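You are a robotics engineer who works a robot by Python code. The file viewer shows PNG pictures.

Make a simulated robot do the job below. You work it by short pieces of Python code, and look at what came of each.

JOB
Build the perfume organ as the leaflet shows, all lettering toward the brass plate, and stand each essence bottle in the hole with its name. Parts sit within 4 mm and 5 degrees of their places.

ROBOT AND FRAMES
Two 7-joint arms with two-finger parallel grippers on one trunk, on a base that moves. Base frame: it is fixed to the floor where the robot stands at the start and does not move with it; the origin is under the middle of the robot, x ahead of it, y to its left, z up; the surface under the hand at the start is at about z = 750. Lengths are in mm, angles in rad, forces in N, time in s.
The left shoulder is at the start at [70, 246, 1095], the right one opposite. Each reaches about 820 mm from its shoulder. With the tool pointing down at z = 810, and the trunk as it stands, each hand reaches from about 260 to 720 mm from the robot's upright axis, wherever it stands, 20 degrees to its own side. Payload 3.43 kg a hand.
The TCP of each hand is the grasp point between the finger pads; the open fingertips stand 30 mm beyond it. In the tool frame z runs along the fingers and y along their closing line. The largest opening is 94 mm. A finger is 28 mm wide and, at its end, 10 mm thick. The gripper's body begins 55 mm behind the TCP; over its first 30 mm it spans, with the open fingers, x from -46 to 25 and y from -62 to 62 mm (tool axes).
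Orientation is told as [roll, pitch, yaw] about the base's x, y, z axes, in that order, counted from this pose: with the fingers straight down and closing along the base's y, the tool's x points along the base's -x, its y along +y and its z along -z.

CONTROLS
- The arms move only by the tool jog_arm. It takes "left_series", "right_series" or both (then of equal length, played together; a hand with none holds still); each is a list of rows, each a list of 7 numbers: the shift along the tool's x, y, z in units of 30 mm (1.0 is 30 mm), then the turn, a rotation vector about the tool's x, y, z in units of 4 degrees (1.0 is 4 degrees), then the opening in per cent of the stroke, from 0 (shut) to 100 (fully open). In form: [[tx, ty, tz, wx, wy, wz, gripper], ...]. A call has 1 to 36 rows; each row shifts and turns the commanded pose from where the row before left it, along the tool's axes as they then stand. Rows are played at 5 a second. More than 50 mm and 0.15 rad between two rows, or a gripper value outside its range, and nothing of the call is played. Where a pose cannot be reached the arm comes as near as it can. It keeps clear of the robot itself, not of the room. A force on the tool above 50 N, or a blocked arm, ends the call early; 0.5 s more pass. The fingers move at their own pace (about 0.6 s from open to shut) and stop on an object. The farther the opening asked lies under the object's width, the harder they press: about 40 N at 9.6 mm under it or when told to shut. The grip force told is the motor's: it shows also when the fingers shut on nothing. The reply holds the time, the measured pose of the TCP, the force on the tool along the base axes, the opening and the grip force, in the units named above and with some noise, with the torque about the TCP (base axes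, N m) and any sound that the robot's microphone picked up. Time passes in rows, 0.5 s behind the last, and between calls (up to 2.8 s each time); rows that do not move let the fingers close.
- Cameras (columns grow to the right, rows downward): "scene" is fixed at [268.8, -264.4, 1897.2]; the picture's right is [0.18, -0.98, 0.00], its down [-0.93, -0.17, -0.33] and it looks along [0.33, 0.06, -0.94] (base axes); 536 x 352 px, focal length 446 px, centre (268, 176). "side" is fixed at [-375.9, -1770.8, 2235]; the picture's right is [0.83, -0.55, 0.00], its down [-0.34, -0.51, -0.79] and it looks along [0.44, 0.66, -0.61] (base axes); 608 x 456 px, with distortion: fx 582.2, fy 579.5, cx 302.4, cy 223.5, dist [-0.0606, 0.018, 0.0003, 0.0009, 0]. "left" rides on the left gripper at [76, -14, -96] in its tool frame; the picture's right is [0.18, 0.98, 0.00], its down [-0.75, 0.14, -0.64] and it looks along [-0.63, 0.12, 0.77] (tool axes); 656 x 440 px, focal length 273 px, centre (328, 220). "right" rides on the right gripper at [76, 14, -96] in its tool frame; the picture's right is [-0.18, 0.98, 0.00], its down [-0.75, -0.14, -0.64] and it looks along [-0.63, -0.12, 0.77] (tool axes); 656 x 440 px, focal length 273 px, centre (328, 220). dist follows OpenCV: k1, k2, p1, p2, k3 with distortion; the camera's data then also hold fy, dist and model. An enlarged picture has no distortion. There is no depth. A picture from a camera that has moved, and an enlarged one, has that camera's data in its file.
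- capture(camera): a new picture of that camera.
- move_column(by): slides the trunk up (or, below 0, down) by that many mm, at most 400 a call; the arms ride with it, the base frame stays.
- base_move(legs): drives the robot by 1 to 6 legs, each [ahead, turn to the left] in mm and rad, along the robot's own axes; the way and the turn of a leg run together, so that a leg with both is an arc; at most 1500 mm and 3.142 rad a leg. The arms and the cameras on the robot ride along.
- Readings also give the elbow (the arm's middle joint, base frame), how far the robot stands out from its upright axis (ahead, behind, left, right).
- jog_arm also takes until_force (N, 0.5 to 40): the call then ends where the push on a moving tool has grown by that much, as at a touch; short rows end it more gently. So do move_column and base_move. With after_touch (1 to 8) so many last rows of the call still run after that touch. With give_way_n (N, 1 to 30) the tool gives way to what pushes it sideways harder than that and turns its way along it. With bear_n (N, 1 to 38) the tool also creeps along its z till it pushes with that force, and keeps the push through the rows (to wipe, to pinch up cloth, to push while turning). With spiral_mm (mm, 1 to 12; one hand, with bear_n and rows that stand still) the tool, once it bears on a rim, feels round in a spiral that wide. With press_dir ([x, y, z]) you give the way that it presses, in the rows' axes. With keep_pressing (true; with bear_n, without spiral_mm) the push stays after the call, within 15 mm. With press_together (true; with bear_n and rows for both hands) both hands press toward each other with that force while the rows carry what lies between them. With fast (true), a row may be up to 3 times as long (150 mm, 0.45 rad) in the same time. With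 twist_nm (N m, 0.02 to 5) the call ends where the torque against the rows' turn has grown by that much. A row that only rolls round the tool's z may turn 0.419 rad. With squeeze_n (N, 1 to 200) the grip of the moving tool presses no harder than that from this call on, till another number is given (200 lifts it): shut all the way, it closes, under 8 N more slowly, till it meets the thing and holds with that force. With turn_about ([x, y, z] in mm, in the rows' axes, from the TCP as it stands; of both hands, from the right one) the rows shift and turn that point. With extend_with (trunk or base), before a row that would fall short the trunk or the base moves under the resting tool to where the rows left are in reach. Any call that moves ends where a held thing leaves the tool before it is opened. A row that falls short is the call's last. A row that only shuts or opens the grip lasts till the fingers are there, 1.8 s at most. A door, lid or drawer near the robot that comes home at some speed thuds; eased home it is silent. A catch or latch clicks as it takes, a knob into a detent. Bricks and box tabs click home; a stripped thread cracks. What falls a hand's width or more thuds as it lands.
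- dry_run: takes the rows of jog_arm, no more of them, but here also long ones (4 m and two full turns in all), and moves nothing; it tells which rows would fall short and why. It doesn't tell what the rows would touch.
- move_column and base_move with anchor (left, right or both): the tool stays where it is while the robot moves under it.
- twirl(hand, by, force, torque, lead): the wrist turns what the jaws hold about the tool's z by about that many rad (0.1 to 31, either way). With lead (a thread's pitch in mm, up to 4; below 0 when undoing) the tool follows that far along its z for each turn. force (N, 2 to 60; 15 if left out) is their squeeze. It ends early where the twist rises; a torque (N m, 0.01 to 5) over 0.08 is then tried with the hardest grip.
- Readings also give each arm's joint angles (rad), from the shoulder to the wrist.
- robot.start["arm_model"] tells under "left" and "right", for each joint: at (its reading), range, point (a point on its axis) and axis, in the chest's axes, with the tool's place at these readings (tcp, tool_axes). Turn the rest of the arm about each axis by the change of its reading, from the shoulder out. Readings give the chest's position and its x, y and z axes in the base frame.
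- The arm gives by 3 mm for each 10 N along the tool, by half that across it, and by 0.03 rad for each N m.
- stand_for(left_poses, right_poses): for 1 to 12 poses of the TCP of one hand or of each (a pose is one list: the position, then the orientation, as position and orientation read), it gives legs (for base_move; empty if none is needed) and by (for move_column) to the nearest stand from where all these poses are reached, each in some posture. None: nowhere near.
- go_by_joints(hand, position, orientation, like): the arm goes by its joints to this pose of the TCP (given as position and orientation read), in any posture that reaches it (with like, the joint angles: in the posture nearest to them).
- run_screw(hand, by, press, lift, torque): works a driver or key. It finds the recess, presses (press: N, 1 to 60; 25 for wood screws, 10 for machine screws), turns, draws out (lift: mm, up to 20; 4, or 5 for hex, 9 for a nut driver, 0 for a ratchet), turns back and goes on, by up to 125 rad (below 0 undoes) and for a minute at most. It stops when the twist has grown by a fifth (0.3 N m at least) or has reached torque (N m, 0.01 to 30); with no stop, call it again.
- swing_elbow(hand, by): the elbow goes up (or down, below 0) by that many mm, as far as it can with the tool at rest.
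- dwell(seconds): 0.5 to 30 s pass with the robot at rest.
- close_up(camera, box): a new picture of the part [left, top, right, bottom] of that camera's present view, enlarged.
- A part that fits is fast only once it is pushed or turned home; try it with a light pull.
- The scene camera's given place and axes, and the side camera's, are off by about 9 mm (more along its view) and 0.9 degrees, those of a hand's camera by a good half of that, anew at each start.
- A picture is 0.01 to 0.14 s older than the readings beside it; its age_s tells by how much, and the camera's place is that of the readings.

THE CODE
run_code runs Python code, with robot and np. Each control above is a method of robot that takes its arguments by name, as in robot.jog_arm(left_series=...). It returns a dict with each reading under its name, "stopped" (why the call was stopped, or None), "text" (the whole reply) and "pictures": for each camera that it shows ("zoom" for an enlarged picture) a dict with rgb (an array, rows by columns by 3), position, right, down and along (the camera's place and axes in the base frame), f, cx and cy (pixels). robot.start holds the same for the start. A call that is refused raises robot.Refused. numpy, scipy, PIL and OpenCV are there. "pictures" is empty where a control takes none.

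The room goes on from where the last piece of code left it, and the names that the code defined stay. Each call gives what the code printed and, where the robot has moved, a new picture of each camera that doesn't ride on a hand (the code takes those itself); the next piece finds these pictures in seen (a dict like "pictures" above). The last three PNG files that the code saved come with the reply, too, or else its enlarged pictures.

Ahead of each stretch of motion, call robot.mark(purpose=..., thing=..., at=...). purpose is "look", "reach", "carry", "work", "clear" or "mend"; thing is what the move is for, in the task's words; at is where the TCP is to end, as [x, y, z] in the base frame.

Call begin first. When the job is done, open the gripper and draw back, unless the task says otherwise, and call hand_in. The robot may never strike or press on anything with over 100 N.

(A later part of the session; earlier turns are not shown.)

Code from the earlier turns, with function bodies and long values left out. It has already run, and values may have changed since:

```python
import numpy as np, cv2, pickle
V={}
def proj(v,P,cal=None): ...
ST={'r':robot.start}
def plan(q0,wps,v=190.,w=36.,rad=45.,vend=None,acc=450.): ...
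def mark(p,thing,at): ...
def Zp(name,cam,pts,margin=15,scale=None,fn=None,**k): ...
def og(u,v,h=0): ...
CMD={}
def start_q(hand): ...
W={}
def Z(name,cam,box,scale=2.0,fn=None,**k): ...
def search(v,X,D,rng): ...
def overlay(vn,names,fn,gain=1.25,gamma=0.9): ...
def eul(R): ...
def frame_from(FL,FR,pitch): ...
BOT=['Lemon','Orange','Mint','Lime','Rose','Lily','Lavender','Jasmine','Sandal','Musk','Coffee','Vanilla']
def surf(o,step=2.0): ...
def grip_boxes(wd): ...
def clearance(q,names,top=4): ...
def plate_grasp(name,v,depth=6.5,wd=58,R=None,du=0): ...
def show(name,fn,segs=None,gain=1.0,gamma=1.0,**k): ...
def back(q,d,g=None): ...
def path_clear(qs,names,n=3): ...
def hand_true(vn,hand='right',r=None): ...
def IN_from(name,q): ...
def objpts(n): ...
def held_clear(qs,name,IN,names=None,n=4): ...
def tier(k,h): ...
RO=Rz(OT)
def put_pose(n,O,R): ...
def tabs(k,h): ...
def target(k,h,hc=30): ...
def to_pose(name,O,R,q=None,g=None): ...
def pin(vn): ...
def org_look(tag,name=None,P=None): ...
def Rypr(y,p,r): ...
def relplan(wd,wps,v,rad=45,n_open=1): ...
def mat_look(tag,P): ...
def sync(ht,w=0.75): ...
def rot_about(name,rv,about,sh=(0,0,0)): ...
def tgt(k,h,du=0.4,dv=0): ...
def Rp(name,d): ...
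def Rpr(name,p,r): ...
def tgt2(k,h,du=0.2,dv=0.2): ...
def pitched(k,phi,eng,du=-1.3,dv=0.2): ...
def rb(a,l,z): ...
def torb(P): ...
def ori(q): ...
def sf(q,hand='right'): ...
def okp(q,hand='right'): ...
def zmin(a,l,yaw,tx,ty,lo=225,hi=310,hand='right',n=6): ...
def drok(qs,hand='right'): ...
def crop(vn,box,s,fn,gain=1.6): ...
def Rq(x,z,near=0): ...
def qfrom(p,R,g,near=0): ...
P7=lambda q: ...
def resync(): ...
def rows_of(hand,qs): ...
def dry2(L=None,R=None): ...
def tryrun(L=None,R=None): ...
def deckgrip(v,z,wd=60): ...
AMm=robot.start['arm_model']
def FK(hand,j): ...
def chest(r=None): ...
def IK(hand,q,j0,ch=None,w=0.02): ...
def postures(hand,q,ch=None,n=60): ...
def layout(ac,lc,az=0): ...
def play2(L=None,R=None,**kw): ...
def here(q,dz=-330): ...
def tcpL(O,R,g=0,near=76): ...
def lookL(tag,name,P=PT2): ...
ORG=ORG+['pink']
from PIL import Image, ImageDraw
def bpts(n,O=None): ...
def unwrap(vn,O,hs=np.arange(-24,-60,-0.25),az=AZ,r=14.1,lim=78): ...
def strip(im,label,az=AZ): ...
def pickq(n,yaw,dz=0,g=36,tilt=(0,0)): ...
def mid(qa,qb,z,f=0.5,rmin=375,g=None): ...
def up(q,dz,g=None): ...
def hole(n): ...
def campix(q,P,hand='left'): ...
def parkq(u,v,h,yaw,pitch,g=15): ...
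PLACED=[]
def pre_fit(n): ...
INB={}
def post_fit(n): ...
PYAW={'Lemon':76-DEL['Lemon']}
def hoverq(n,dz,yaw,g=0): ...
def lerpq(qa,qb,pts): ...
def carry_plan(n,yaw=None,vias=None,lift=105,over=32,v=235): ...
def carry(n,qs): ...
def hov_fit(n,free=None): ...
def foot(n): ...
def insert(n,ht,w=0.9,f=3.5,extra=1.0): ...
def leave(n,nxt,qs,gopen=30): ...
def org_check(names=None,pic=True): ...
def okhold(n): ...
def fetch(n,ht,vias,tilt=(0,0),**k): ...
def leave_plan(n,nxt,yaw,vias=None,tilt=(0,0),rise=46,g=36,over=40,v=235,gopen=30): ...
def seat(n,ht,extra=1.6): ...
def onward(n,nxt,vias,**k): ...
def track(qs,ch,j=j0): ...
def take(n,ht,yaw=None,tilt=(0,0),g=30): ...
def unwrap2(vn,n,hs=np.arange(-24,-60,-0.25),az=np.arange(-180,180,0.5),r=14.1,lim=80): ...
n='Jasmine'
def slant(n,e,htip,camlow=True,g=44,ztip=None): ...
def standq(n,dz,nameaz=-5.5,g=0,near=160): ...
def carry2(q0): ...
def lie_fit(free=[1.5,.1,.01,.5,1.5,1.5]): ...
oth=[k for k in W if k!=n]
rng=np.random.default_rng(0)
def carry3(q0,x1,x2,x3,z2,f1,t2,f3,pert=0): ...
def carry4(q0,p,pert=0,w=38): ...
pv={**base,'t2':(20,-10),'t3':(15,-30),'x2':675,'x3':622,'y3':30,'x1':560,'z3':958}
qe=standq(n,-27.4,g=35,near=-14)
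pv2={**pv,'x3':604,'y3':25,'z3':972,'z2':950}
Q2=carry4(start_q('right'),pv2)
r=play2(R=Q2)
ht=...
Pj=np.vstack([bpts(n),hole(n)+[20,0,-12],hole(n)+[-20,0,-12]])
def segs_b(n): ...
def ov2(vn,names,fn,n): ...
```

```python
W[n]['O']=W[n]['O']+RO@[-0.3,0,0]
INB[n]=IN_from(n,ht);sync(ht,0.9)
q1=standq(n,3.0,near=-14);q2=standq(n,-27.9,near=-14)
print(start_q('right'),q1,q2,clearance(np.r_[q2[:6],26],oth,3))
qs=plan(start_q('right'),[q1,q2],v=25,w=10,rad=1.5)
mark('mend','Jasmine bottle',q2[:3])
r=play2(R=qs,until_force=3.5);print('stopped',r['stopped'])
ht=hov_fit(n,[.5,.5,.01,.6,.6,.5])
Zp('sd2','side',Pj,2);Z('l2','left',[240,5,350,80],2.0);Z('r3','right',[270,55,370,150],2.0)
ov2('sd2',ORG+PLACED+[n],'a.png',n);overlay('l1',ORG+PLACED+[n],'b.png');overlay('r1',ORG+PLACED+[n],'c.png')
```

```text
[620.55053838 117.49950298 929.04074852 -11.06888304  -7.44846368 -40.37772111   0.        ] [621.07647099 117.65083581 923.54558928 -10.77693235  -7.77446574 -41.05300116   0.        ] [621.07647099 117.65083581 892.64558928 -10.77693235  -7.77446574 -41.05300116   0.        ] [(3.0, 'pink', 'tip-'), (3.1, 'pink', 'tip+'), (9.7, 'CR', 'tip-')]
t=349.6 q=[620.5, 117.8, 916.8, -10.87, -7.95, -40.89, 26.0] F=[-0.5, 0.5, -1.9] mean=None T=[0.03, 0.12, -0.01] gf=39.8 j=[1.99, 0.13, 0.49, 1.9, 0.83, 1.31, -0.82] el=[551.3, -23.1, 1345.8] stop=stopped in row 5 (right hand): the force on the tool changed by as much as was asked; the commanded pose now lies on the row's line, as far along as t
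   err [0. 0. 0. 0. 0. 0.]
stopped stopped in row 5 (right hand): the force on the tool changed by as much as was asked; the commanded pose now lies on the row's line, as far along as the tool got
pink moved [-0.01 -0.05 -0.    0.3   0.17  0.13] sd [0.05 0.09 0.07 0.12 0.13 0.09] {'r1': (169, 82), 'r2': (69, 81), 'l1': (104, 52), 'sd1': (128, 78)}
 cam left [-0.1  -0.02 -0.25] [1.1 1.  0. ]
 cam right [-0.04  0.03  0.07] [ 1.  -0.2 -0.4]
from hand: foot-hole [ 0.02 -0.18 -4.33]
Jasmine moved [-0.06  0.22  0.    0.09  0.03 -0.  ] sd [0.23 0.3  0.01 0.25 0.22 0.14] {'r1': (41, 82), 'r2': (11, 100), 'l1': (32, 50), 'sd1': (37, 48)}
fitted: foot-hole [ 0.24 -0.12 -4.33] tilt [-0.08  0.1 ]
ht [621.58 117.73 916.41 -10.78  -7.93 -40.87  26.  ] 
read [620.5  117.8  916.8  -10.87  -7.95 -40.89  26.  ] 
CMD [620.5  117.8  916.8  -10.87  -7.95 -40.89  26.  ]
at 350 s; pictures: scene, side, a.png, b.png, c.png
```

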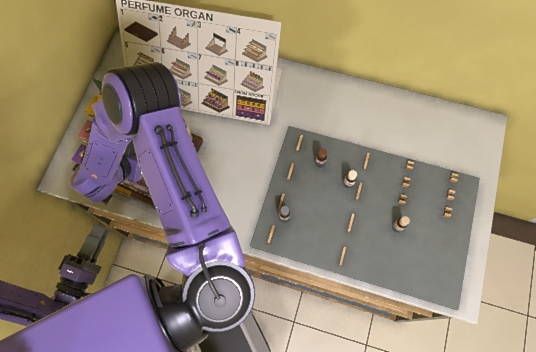

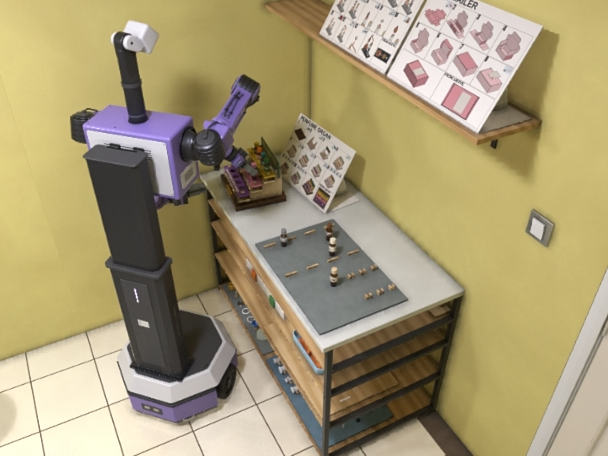

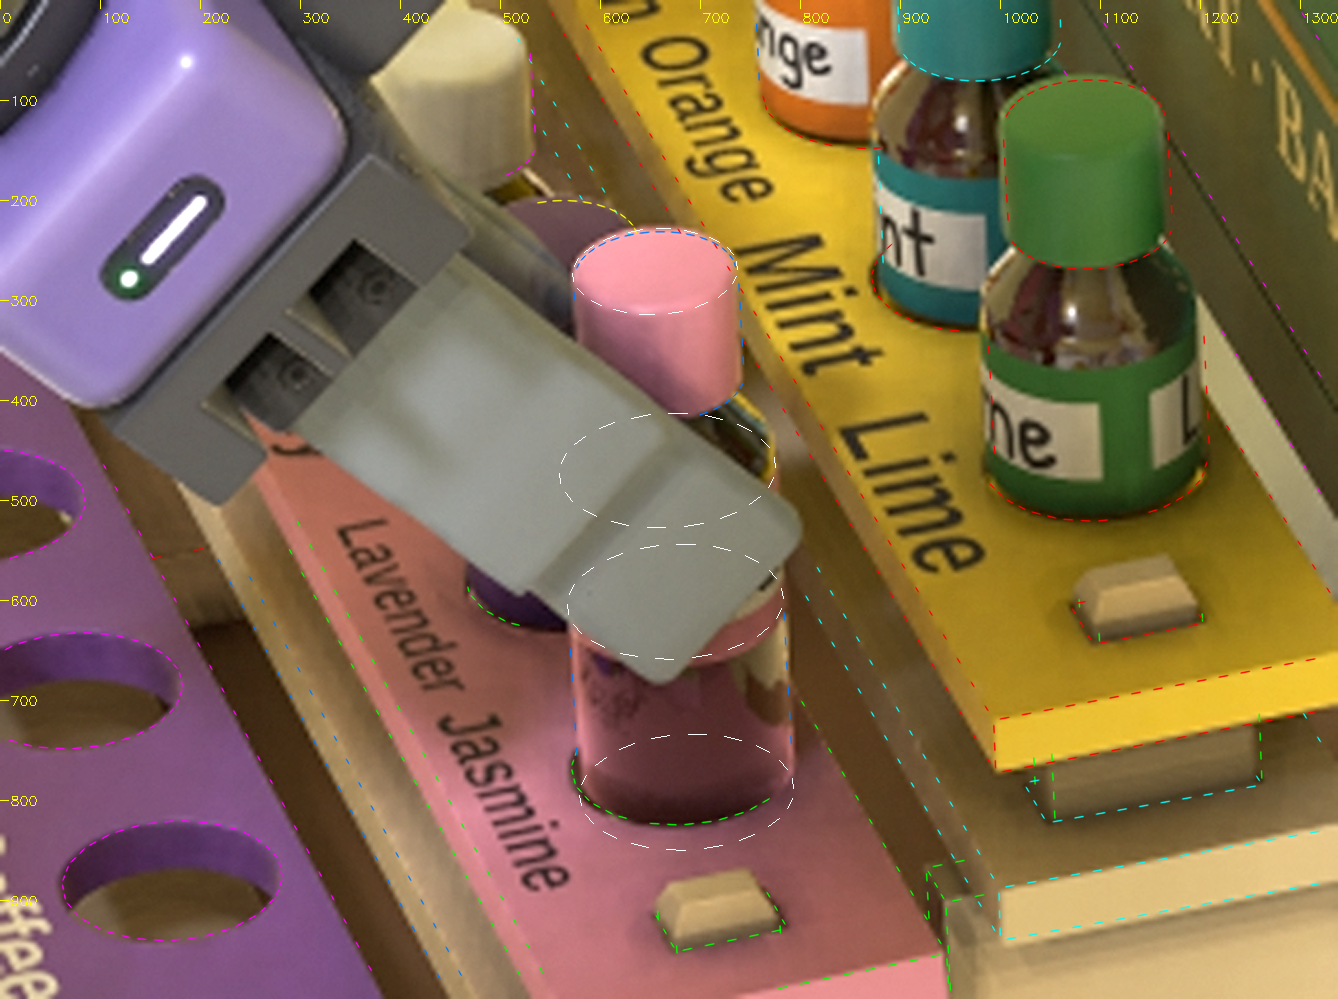

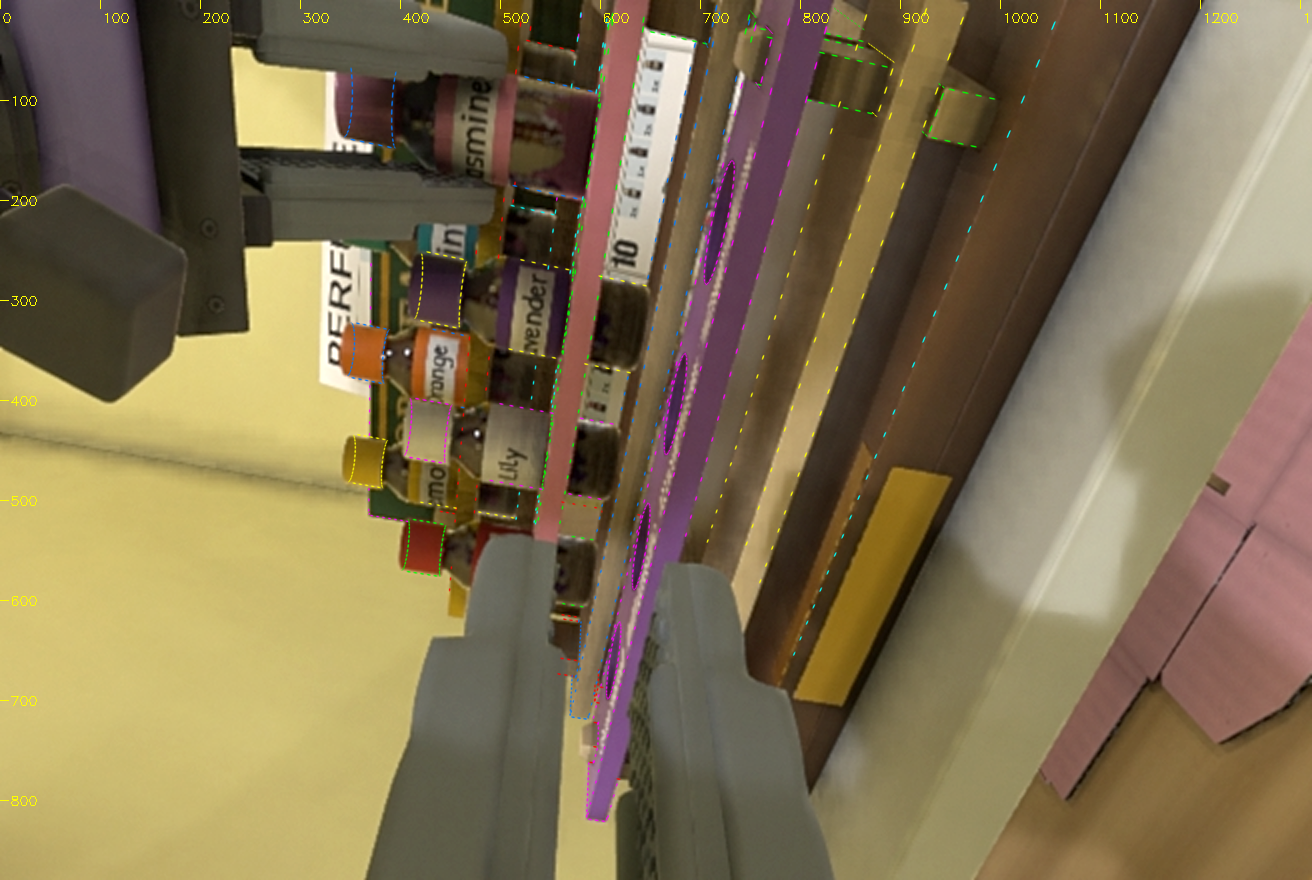

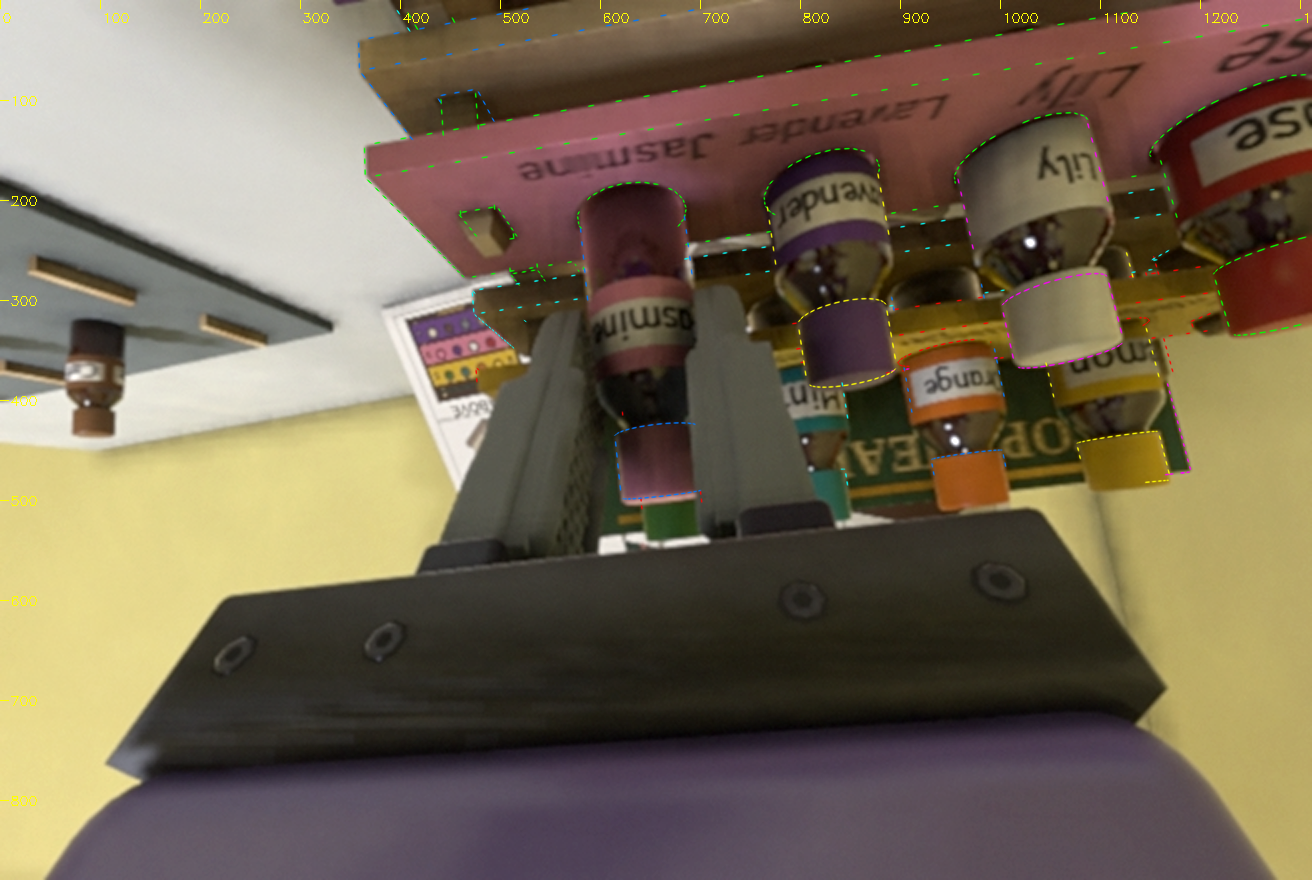

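```python
CMD['right'][6]=0;INB[n]=IN_from(n,ht);sync(ht,1.0)
q2=start_q('right').copy();q2[2]-=27.9+foot(n)[2];q2[6]=0
q2[:2]-=0.5*(RO@np.r_[foot(n)[:2],0])[:2]
qs=plan(np.r_[start_q('right')[:6],0],[q2],v=25,w=10);print(np.array(qs).round(1))
mark('mend','Jasmine bottle',q2[:3])
r=play2(R=qs,until_force=5);print('stopped',r['stopped'])
CMD['right'][6]=0
ht=hov_fit(n,[.5,.5,.01,.6,.6,.5])
Zp('sd2','side',Pj,2)
ov2('sd2',ORG+PLACED+[n],'a.png',n);overlay('l1',ORG+PLACED+[n],'b.png')
```

```text
[[621.6 117.7 913.2 -10.8  -7.9 -40.9   0. ]
 [621.5 117.8 908.9 -10.8  -7.9 -40.9   0. ]
 [621.5 117.8 904.6 -10.8  -7.9 -40.9   0. ]
 [621.5 117.8 900.4 -10.8  -7.9 -40.9   0. ]
 [621.5 117.8 896.1 -10.8  -7.9 -40.9   0. ]
 [621.5 117.8 892.8 -10.8  -7.9 -40.9   0. ]]
t=351.2 q=[619.6, 118.0, 893.7, -10.93, -8.03, -41.11, 26.0] F=[0.1, 0.7, 0.8] mean=None T=[0.05, 0.04, -0.01] gf=39.8 j=[1.92, 0.11, 0.48, 1.86, 0.8, 1.3, -0.78] el=[551.4, -15.6, 1324.4] stop=
   err [-1.88  0.18  0.86 -0.15 -0.1  -0.23]
stopped None
pink moved [ 0.04  0.07 -0.01  0.09  0.01 -0.06] sd [0.05 0.09 0.08 0.14 0.14 0.08] {'r1': (153, 80), 'r2': (67, 89), 'l1': (108, 74), 'sd1': (96, 84)}
 cam right [-0.18 -0.15 -0.09] [ 1.9  0.1 -1. ]
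 cam left [-0.15 -0.39 -0.19] [ 2.6  0.5 -1.7]
from hand: foot-hole [  0.55  -0.19 -27.35]
Jasmine moved [-0.12  0.08  0.   -0.17 -0.45 -0.02] sd [0.28 0.45 0.01 0.24 0.23 0.14] {'r1': (31, 74), 'r2': (1, 0), 'l1': (28, 60), 'sd1': (26, 69)}
fitted: foot-hole [  0.8    0.43 -27.38] tilt [-0.58  0.07]
ht [621.52 117.84 893.14 -10.96  -8.26 -41.25  26.  ] 
read [619.6  118.   893.7  -10.93  -8.03 -41.11  26.  ] 
CMD [621.48 117.82 892.84 -10.78  -7.93 -40.87   0.  ]
at 351 s; pictures: scene, side, a.png, b.png
```

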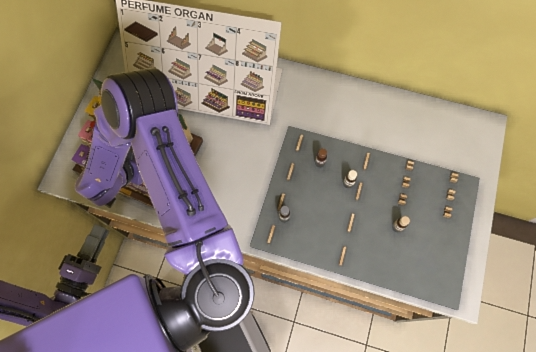

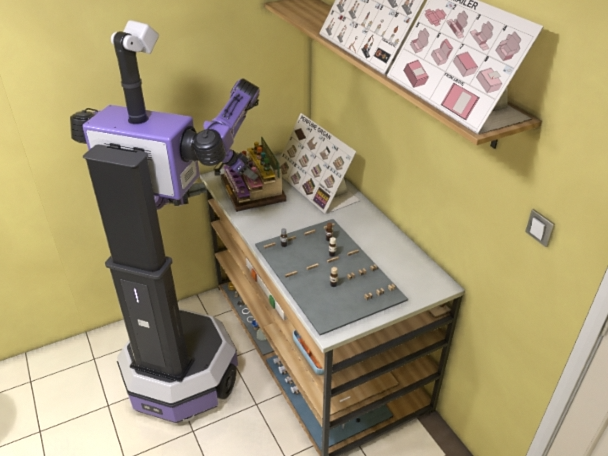

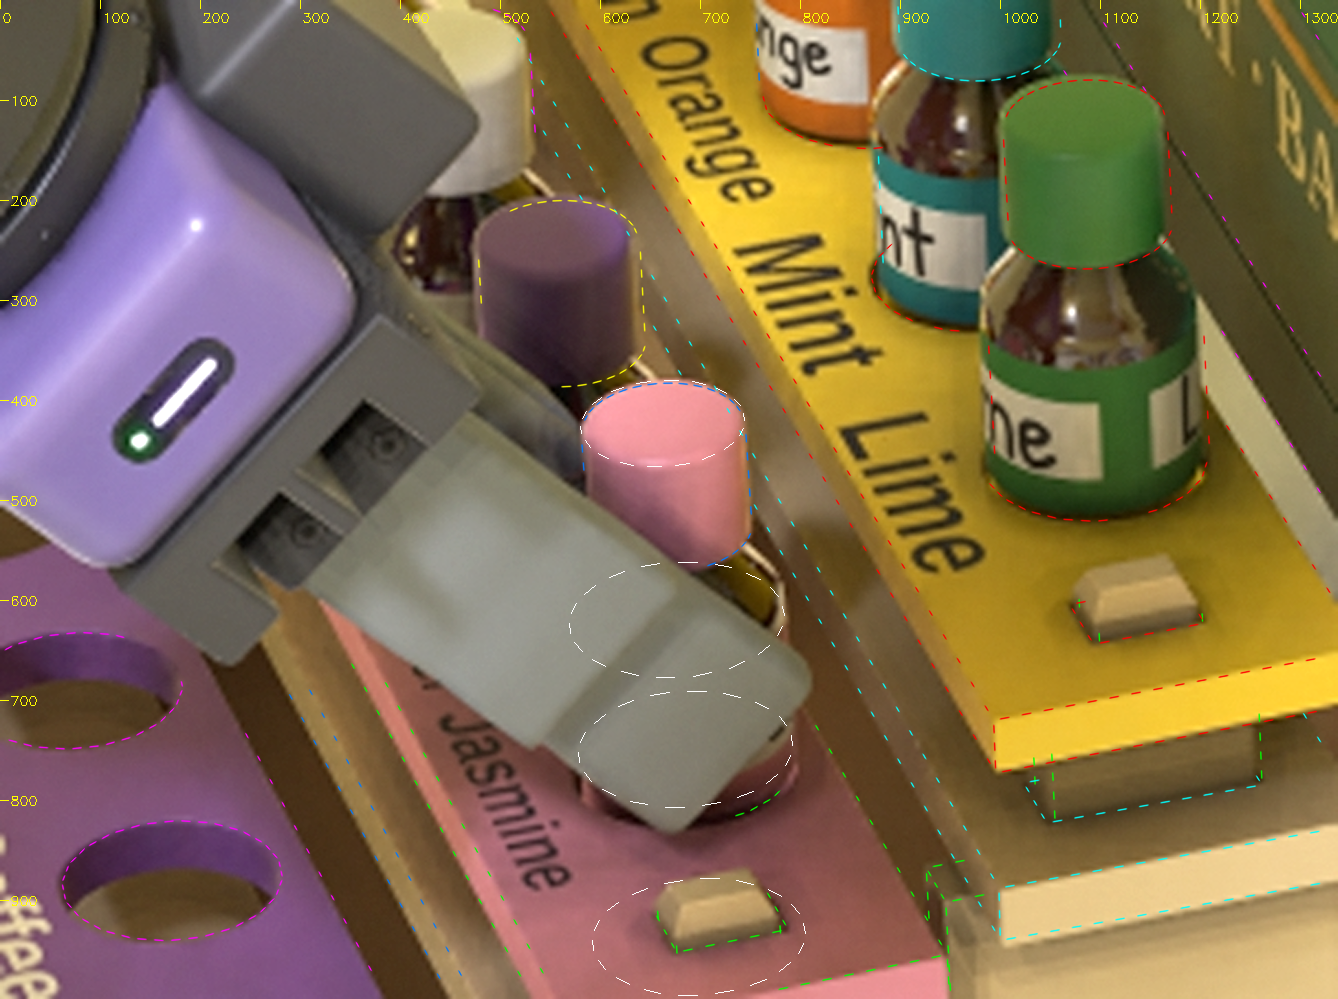

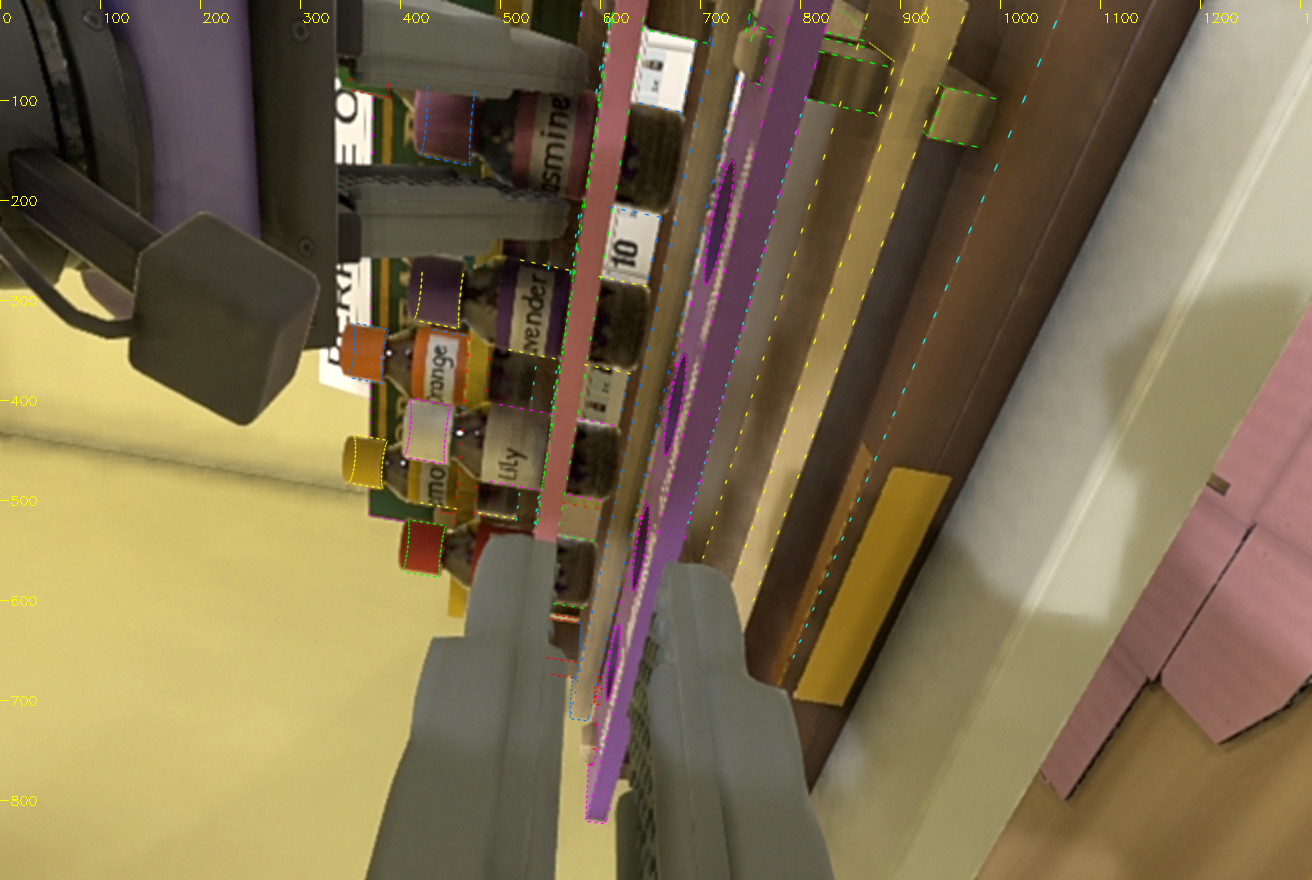

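```python
sync(ht,0.7)
PYAW['Sandal']=25.
def leaveJ(pert=0,xs=(598,590),ts=((2,-22),(0,-3))):
    q0=start_q('right').copy();q0[6]=35
    qp=pickq('Sandal',PYAW['Sandal'],28,36)
    wp=[back(q0,55),np.r_[xs[0],20,945,-4,*ts[0],36],np.r_[xs[1],-110,935,3,*ts[1],36],np.r_[590,-330,925,14,0,0,36],up(qp,35),qp]
    if pert: wp=[w_+np.r_[rng.normal(0,3,3),rng.normal(0,1.5,3),0] for w_ in wp]
    return plan(q0,wp,v=230,w=38,rad=18)
QJ=leaveJ();print(np.array(QJ).round(0)[:,:6])
print(path_clear(QJ,oth,4),path_clear(QJ,[n],4))
hs=hole('Sandal');chain=[pickq('Sandal',25,0),pickq('Sandal',25,100),np.r_[610,-175,965,18,0,0,0],np.r_[*og(25,-140,0)[:2],958,14,0,0,0],np.r_[hs[:2],945,11,0,0,0],np.r_[hs[:2],888,11,0,0,0]]
for k in range(5): print(tryrun(R=list(leaveJ(k>0))+chain)[:220])
T=track(list(QJ)+chain,chest(),np.array(ST['r']['right_joint angles']));print(T[::2].round(2))
```

```text
[[ 616.  119.  899.  -11.   -8.  -41.]
 [ 600.  122.  918.  -11.   -8.  -41.]
 [ 588.  103.  936.   -9.   -6.  -37.]
 [ 592.   70.  940.   -7.   -3.  -31.]
 [ 596.   36.  943.   -5.    0.  -25.]
 [ 596.   -5.  943.   -3.    2.  -18.]
 [ 594.  -49.  940.   -0.    1.  -12.]
 [ 591.  -93.  936.    2.    0.   -5.]
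 [ 590. -138.  934.    4.    0.   -3.]
 [ 590. -182.  932.    7.    0.   -2.]
 [ 590. -226.  930.    9.    0.   -1.]
 [ 590. -270.  928.   11.    0.   -1.]
 [ 590. -315.  926.   13.    0.   -0.]
 [ 590. -359.  923.   16.    0.    0.]
 [ 590. -403.  921.   18.    0.    0.]
 [ 590. -447.  919.   20.    0.    0.]
 [ 590. -492.  917.   23.    0.    0.]
 [ 590. -531.  911.   25.    0.    0.]
 [ 590. -537.  887.   25.    0.    0.]
 [ 590. -537.  879.   25.    0.    0.]]
[((7.8, 'CR', 'tip-'), 0), ((13.7, 'Sandal', 'tip+'), 19), ((14.5, 'Lavender', 'tip+'), 1), ((21.2, 'Sandal', 'tip+'), 18)] [((3.0, 'Jasmine', 'tip+'), 0), ((9.1, 'Jasmine', 'tip+'), 1), ((13.9, 'Jasmine', 'tip+'), 2), ((19.8, 'Jasmine', 'tip+'), 3)]
right hand would fall short: row 24 (row 24: the arm would meet the robot's body; short by 37.0 mm and 0.017 rad; another posture of the arm reaches the last pose; with extend_with the robot looks for a place from which 
right hand would fall short: row 24 (row 24: the arm would meet the robot's body; short by 48.0 mm and 0.017 rad; another posture of the arm reaches the last pose; with extend_with the robot looks for a place from which 
right hand would fall short: row 24 (row 24: the arm would meet the robot's body; short by 23.0 mm and 0.0 rad; another posture of the arm reaches the last pose; with extend_with the robot looks for a place from which th
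right hand would fall short: row 24 (row 24: the arm would meet the robot's body; short by 25.0 mm and 0.0 rad; another posture of the arm reaches the last pose; with extend_with the robot looks for a place from which th
right hand would fall short: row 24 (row 24: the arm would meet the robot's body; short by 32.0 mm and 0.017 rad; another posture of the arm reaches the last pose; with extend_with the robot looks for a place from which 
[[   1.93    0.1     0.49    1.87    0.82    1.31   -0.79    0.    549.17  -14.39 1331.19]
 [   2.07    0.19    0.53    2.06    0.84    1.3    -0.8     0.    551.62  -42.82 1368.52]
 [   2.24    0.53    0.36    2.27    0.79    1.02   -0.9     0.    575.02 -149.99 1390.21]
 [   2.5     0.74   -0.      2.36    1.01    0.72   -1.27    0.    558.92 -234.09 1407.85]
 [   2.74    0.78   -0.41    2.36    1.38    0.51   -1.82    0.    531.35 -277.07 1424.83]
 [   2.91    0.78   -0.8     2.34    1.58    0.36   -2.27    0.    504.53 -306.59 1435.47]
 [   2.97    0.78   -1.07    2.23    2.08    0.25   -3.      0.05  493.39 -320.6  1435.81]
 [   2.97    0.84   -1.25    2.14    1.93    0.14   -3.      0.41  495.35 -334.86 1421.43]
 [   2.34    0.84   -1.24    1.78    1.23   -0.75   -1.79    0.    567.26 -278.64 1365.44]
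 [   2.29    1.02   -1.22    1.57    1.19   -0.78   -1.79    0.    562.19 -316.47 1329.46]
 [   2.23    1.12   -1.11    1.5     1.13   -0.7    -1.79    0.    558.33 -332.78 1306.05]
 [   2.39    0.     -0.65    2.32    1.32   -0.54   -1.17    0.    499.2   -56.62 1449.13]
 [   2.02   -0.4    -0.02    1.18    0.51   -0.96    0.91    0.    448.61   70.23 1341.62]]
at 351 s; pictures: scene, side
```

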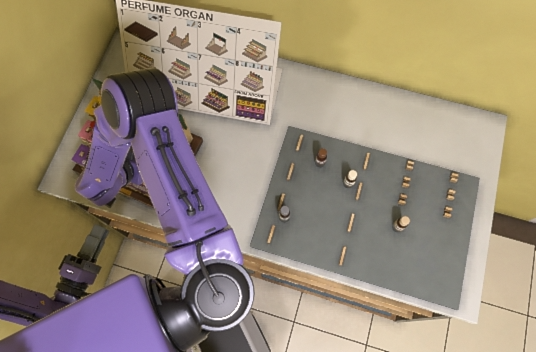

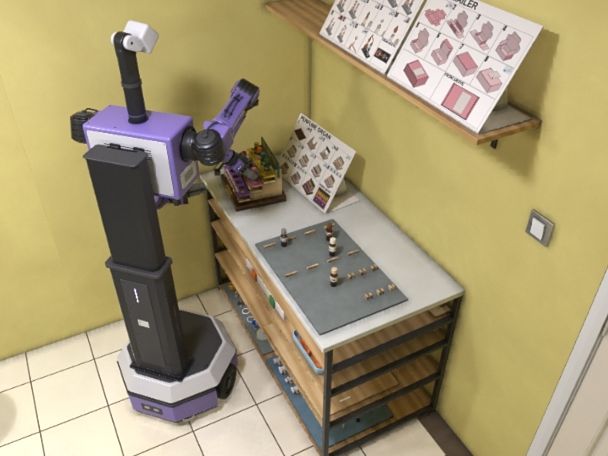

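```python
c,Rc=chest();jn=np.array(ST['r']['right_joint angles'])
q0=start_q('right').copy();q0[6]=35
qb=back(q0,55);jb,_=IK('right',qb,jn)
qp=pickq('Sandal',PYAW['Sandal'],28,36)
jt,e=IK('right',up(qp,40),np.array([2.61,1.14,-1.25,1.41,0.62,-0.68,-1.16]));print(jb.round(2),jt.round(2),e)
def fkq(j,near=0,g=36):
    P,R,_=FK('right',j);return qfrom(c+Rc@P,Rc@R,g,near)
for s in np.linspace(0,1,11): print(round(s,1),fkq(jb+(jt-jb)*s).round(0)[:6],(jb+(jt-jb)*s).round(2))
def chain2(vias):
    hs=hole('Sandal');return [pickq('Sandal',25,0),pickq('Sandal',25,100)]+[np.r_[v,y,0,0,0] for v,y in vias]+[np.r_[hs[:2],945,11,0,0,0],np.r_[hs[:2],888,11,0,0,0]]
for vias in ([([635,-175,960],18),([605,40,960],14)],[([635,-175,960],18),([590,90,960],14)],[([610,-175,965],18),([*og(25,-140,0)[:2],958],14)]):
    print(vias,tryrun(R=list(leaveJ())+chain2(vias))[:150])
```

```text
[ 2.03  0.08  0.55  1.97  0.87  1.38 -0.8 ] [ 2.82  1.   -1.48  1.62  0.64 -0.65 -1.53] 0.00022244225818990736
0.0 [585. 125. 934. -11.  -8. -41.] [ 2.03  0.08  0.55  1.97  0.87  1.38 -0.8 ]
0.1 [676.  86. 942.  -7.  -9. -43.] [ 2.11  0.18  0.35  1.93  0.85  1.18 -0.87]
0.2 [752.  27. 957.  -4. -10. -44.] [ 2.18  0.27  0.15  1.9   0.83  0.98 -0.95]
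0.3 [810. -46. 972.  -0. -11. -44.] [ 2.26  0.36 -0.05  1.86  0.8   0.77 -1.02]
0.4 [ 846. -130.  985.    3.  -12.  -42.] [ 2.34  0.45 -0.26  1.83  0.78  0.57 -1.09]
0.5 [ 857. -219.  990.    7.  -13.  -38.] [ 2.42  0.54 -0.46  1.79  0.76  0.37 -1.16]
0.6 [ 843. -307.  987.   10.  -13.  -33.] [ 2.5   0.63 -0.66  1.76  0.73  0.16 -1.24]
0.7 [ 806. -387.  976.   14.  -12.  -26.] [ 2.58  0.72 -0.87  1.73  0.71 -0.04 -1.31]
0.8 [ 749. -454.  958.   17.  -10.  -19.] [ 2.66  0.81 -1.07  1.69  0.69 -0.24 -1.38]
0.9 [ 675. -504.  938.   21.   -6.  -10.] [ 2.74  0.9  -1.27  1.66  0.66 -0.45 -1.45]
1.0 [ 590. -537.  919.   25.    0.    0.] [ 2.82  1.   -1.48  1.62  0.64 -0.65 -1.53]
[([635, -175, 960], 18), ([605, 40, 960], 14)] every row is in reach
[([635, -175, 960], 18), ([590, 90, 960], 14)] every row is in reach
[([610, -175, 965], 18), ([np.float64(556.1822030246868), np.float64(67.56504282584046), 958], 14)] right hand would fall short: row 24 (row 24: the arm would meet the robot's body; short by 37.0 mm and 0.017 rad; another posture of the arm reaches t
at 351 s; pictures: scene, side
```

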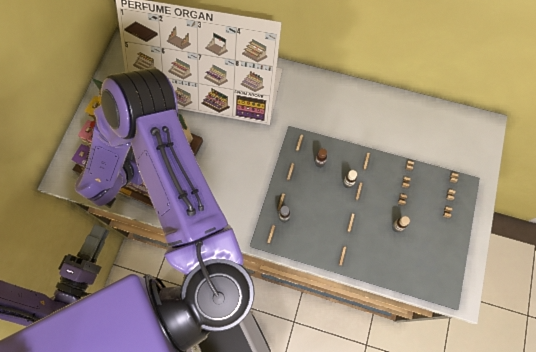

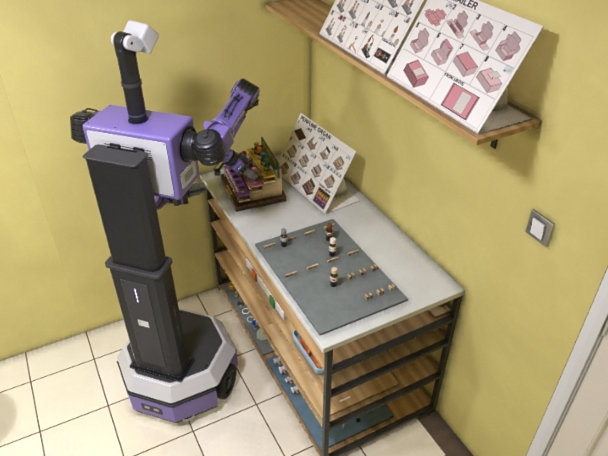

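```python
from scipy.optimize import least_squares
rg=np.array(AMm['right']['range'])
def shaped(p,yaw,j5,j6,j0,sw):
    def res(j):
        P,R,_=FK('right',j);q=qfrom(c+Rc@P,Rc@R,0,yaw)
        return np.r_[(q[:3]-p)/10,(q[3]-yaw)/5,10*(j[4]-j5),10*(j[5]-j6),1.0*(j[0]-sw)]
    s=least_squares(res,np.clip(j0,rg[:,0]+1e-3,rg[:,1]-1e-3),bounds=(rg[:,0],rg[:,1]));return s.x,fkq(s.x,yaw)
j=jb;WP=[]
for p,yaw,j5,j6,sw in (([605,25,945],-4,.7,.8,2.25),([640,-110,938],2,.55,.3,2.45),([640,-240,932],9,.5,-.1,2.6),([620,-380,926],16,.55,-.42,2.7)):
    j,q=shaped(np.array(p,float),yaw,j5,j6,j,sw);print(q.round(0),j.round(2));WP.append(q)
def leaveJ2(pert=0):
    wp=[qb]+WP+[up(qp,35),qp]
    if pert: wp=[w_+np.r_[rng.normal(0,3,3),rng.normal(0,1.5,3),0] for w_ in wp]
    return plan(q0,wp,v=230,w=38,rad=22)
QJ=leaveJ2();print(len(QJ),path_clear(QJ,oth,4),path_clear(QJ,[n],4))
T=track(list(QJ),chest(),jn);print(T[::2].round(2))
for k in range(4): print(tryrun(R=list(leaveJ2(k>0))+chain2([([610,-175,965],18),([*og(25,-140,0)[:2],958],14)]))[:150])
```

```text
[605.  25. 945.  -4.  -1. -45.  36.] [ 2.31 -0.4   0.12  2.31  0.7   0.8   0.06]
[ 640. -110.  938.    2.   -3.  -18.   36.] [ 2.45  0.26 -0.29  2.33  0.55  0.3  -0.46]
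[ 640. -240.  932.    9.    0.   -6.   36.] [ 2.6   0.55 -0.73  2.21  0.5  -0.1  -0.82]
[ 620. -380.  926.   16.    2.   -0.   36.] [ 2.7   0.75 -1.12  1.99  0.55 -0.42 -1.17]
20 [((7.8, 'CR', 'tip-'), 0), ((13.7, 'Sandal', 'tip+'), 19), ((14.6, 'Lavender', 'tip+'), 1), ((21.2, 'Sandal', 'tip+'), 18)] [((3.0, 'Jasmine', 'tip+'), 0), ((9.1, 'Jasmine', 'tip+'), 1), ((13.2, 'Jasmine', 'tip+'), 2), ((30.4, 'Jasmine', 'tip+'), 3)]
[[   1.93    0.1     0.49    1.87    0.82    1.31   -0.79    0.    549.17  -14.39 1331.21]
 [   2.07    0.13    0.5     2.08    0.77    1.36   -0.73    0.    542.68  -28.89 1369.34]
 [   2.21    0.29    0.26    2.34    0.47    1.26   -0.6     0.    556.07  -84.29 1396.3 ]
 [   2.41    0.5    -0.03    2.38    0.57    0.84   -0.77    0.    555.43 -165.9  1423.39]
 [   2.55    0.48   -0.38    2.33    0.77    0.33   -0.95    0.    536.74 -187.16 1446.56]
 [   2.59    0.52   -0.69    2.23    0.72   -0.06   -1.01    0.    534.34 -211.01 1446.29]
 [   2.65    0.65   -0.95    2.12    0.64   -0.27   -1.13    0.    532.1  -254.14 1435.65]
 [   2.71    0.78   -1.17    1.94    0.59   -0.45   -1.26    0.    527.64 -295.39 1417.34]
 [   2.8     0.93   -1.38    1.75    0.57   -0.56   -1.42    0.    517.22 -336.37 1393.32]
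 [   2.84    1.09   -1.46    1.57    0.57   -0.59   -1.51    0.    514.57 -365.03 1356.15]]
right hand would fall short: row 24 (row 24: the arm would meet the robot's body; short by 23.0 mm and 0.0 rad; another posture of the arm reaches the
right hand would fall short: row 23 (row 23: the arm would meet the robot's body; short by 21.0 mm and 0.0 rad; another posture of the arm reaches the
right hand would fall short: row 24 (row 24: the arm would meet the robot's body; short by 49.0 mm and 0.017 rad; another posture of the arm reaches t
right hand would fall short: row 24 (row 24: the arm would meet the robot's body; short by 37.0 mm and 0.017 rad; another posture of the arm reaches t
at 351 s; pictures: scene, side
```

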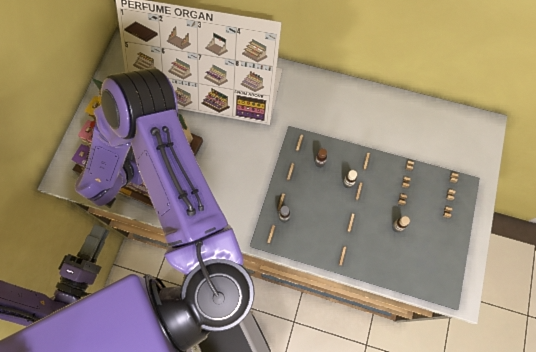

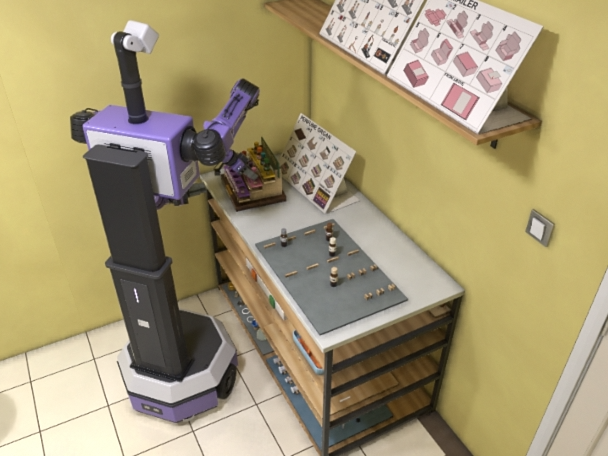

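```python
WP[0][5]=-38;WP[0][4]=-4
QJ=leaveJ2()
for k in range(3): print(tryrun(R=list(leaveJ2(k>0))+chain2([([635,-175,960],18),([600,60,960],14)]))[:150])
assert path_clear(QJ,oth,1)[0][0][0]>5
leave(n,'Sandal',QJ,gopen=35)
org_check(['Jasmine','Lily']);ht=pre_fit('Sandal')
overlay('r1',BOT,'a.png');overlay('sdp',ORG+PLACED,'b.png');overlay('scp',ORG+PLACED,'c.png')
```

```text
every row is in reach
every row is in reach
every row is in reach
t=352.0 q=[620.0, 116.4, 893.3, -10.91, -7.97, -41.12, 35.2] F=[0.5, -0.3, 0.5] mean=[-0.44, 0.22, 0.99] T=[-0.01, -0.02, -0.02] gf=0.1 j=[1.92, 0.11, 0.48, 1.85, 0.8, 1.3, -0.78] el=[551.0, -16.3, 1326.6] stop=
t=356.5 q=[591.0, -536.8, 877.3, 25.44, 0.08, 0.1, 35.2] F=[0.3, -0.3, 0.9] mean=None T=[0.04, 0.0, 0.0] gf=0.0 j=[2.57, 1.1, -1.32, 1.54, 0.85, -0.65, -1.66] el=[539.5, -347.1, 1342.1] stop=
   err [ 1.3   0.17 -1.81  0.44  0.08  0.1 ]
stopped None
CHECK Jasmine foot-hole [  1.71   0.41 -27.73] tilt [-0.72 -0.19]
CHECK Lily foot-hole [  0.42   2.13 -27.76] tilt [ 0.3  -0.63]
Sandal moved [-0.   -0.    0.    0.1  -0.04 -0.01] sd [0.01 0.01 0.01 0.27 0.32 0.28] {'r1': (63, 79), 'sd1': (54, 92)}
 cam right [-0.13  0.06  0.01] [-0.4 -1.7 -1.2]
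ht [ 590.48 -538.68  875.99   25.45   -0.05    0.16   35.2 ] 
read [ 591.   -536.8   877.3    25.44    0.08    0.1    35.2 ] 
CMD [ 589.7  -536.97  879.11   25.      0.      0.     36.  ]
cap in tool [-0.22  1.78 38.39]
at 357 s; pictures: scene, side, a.png, b.png, c.png
```

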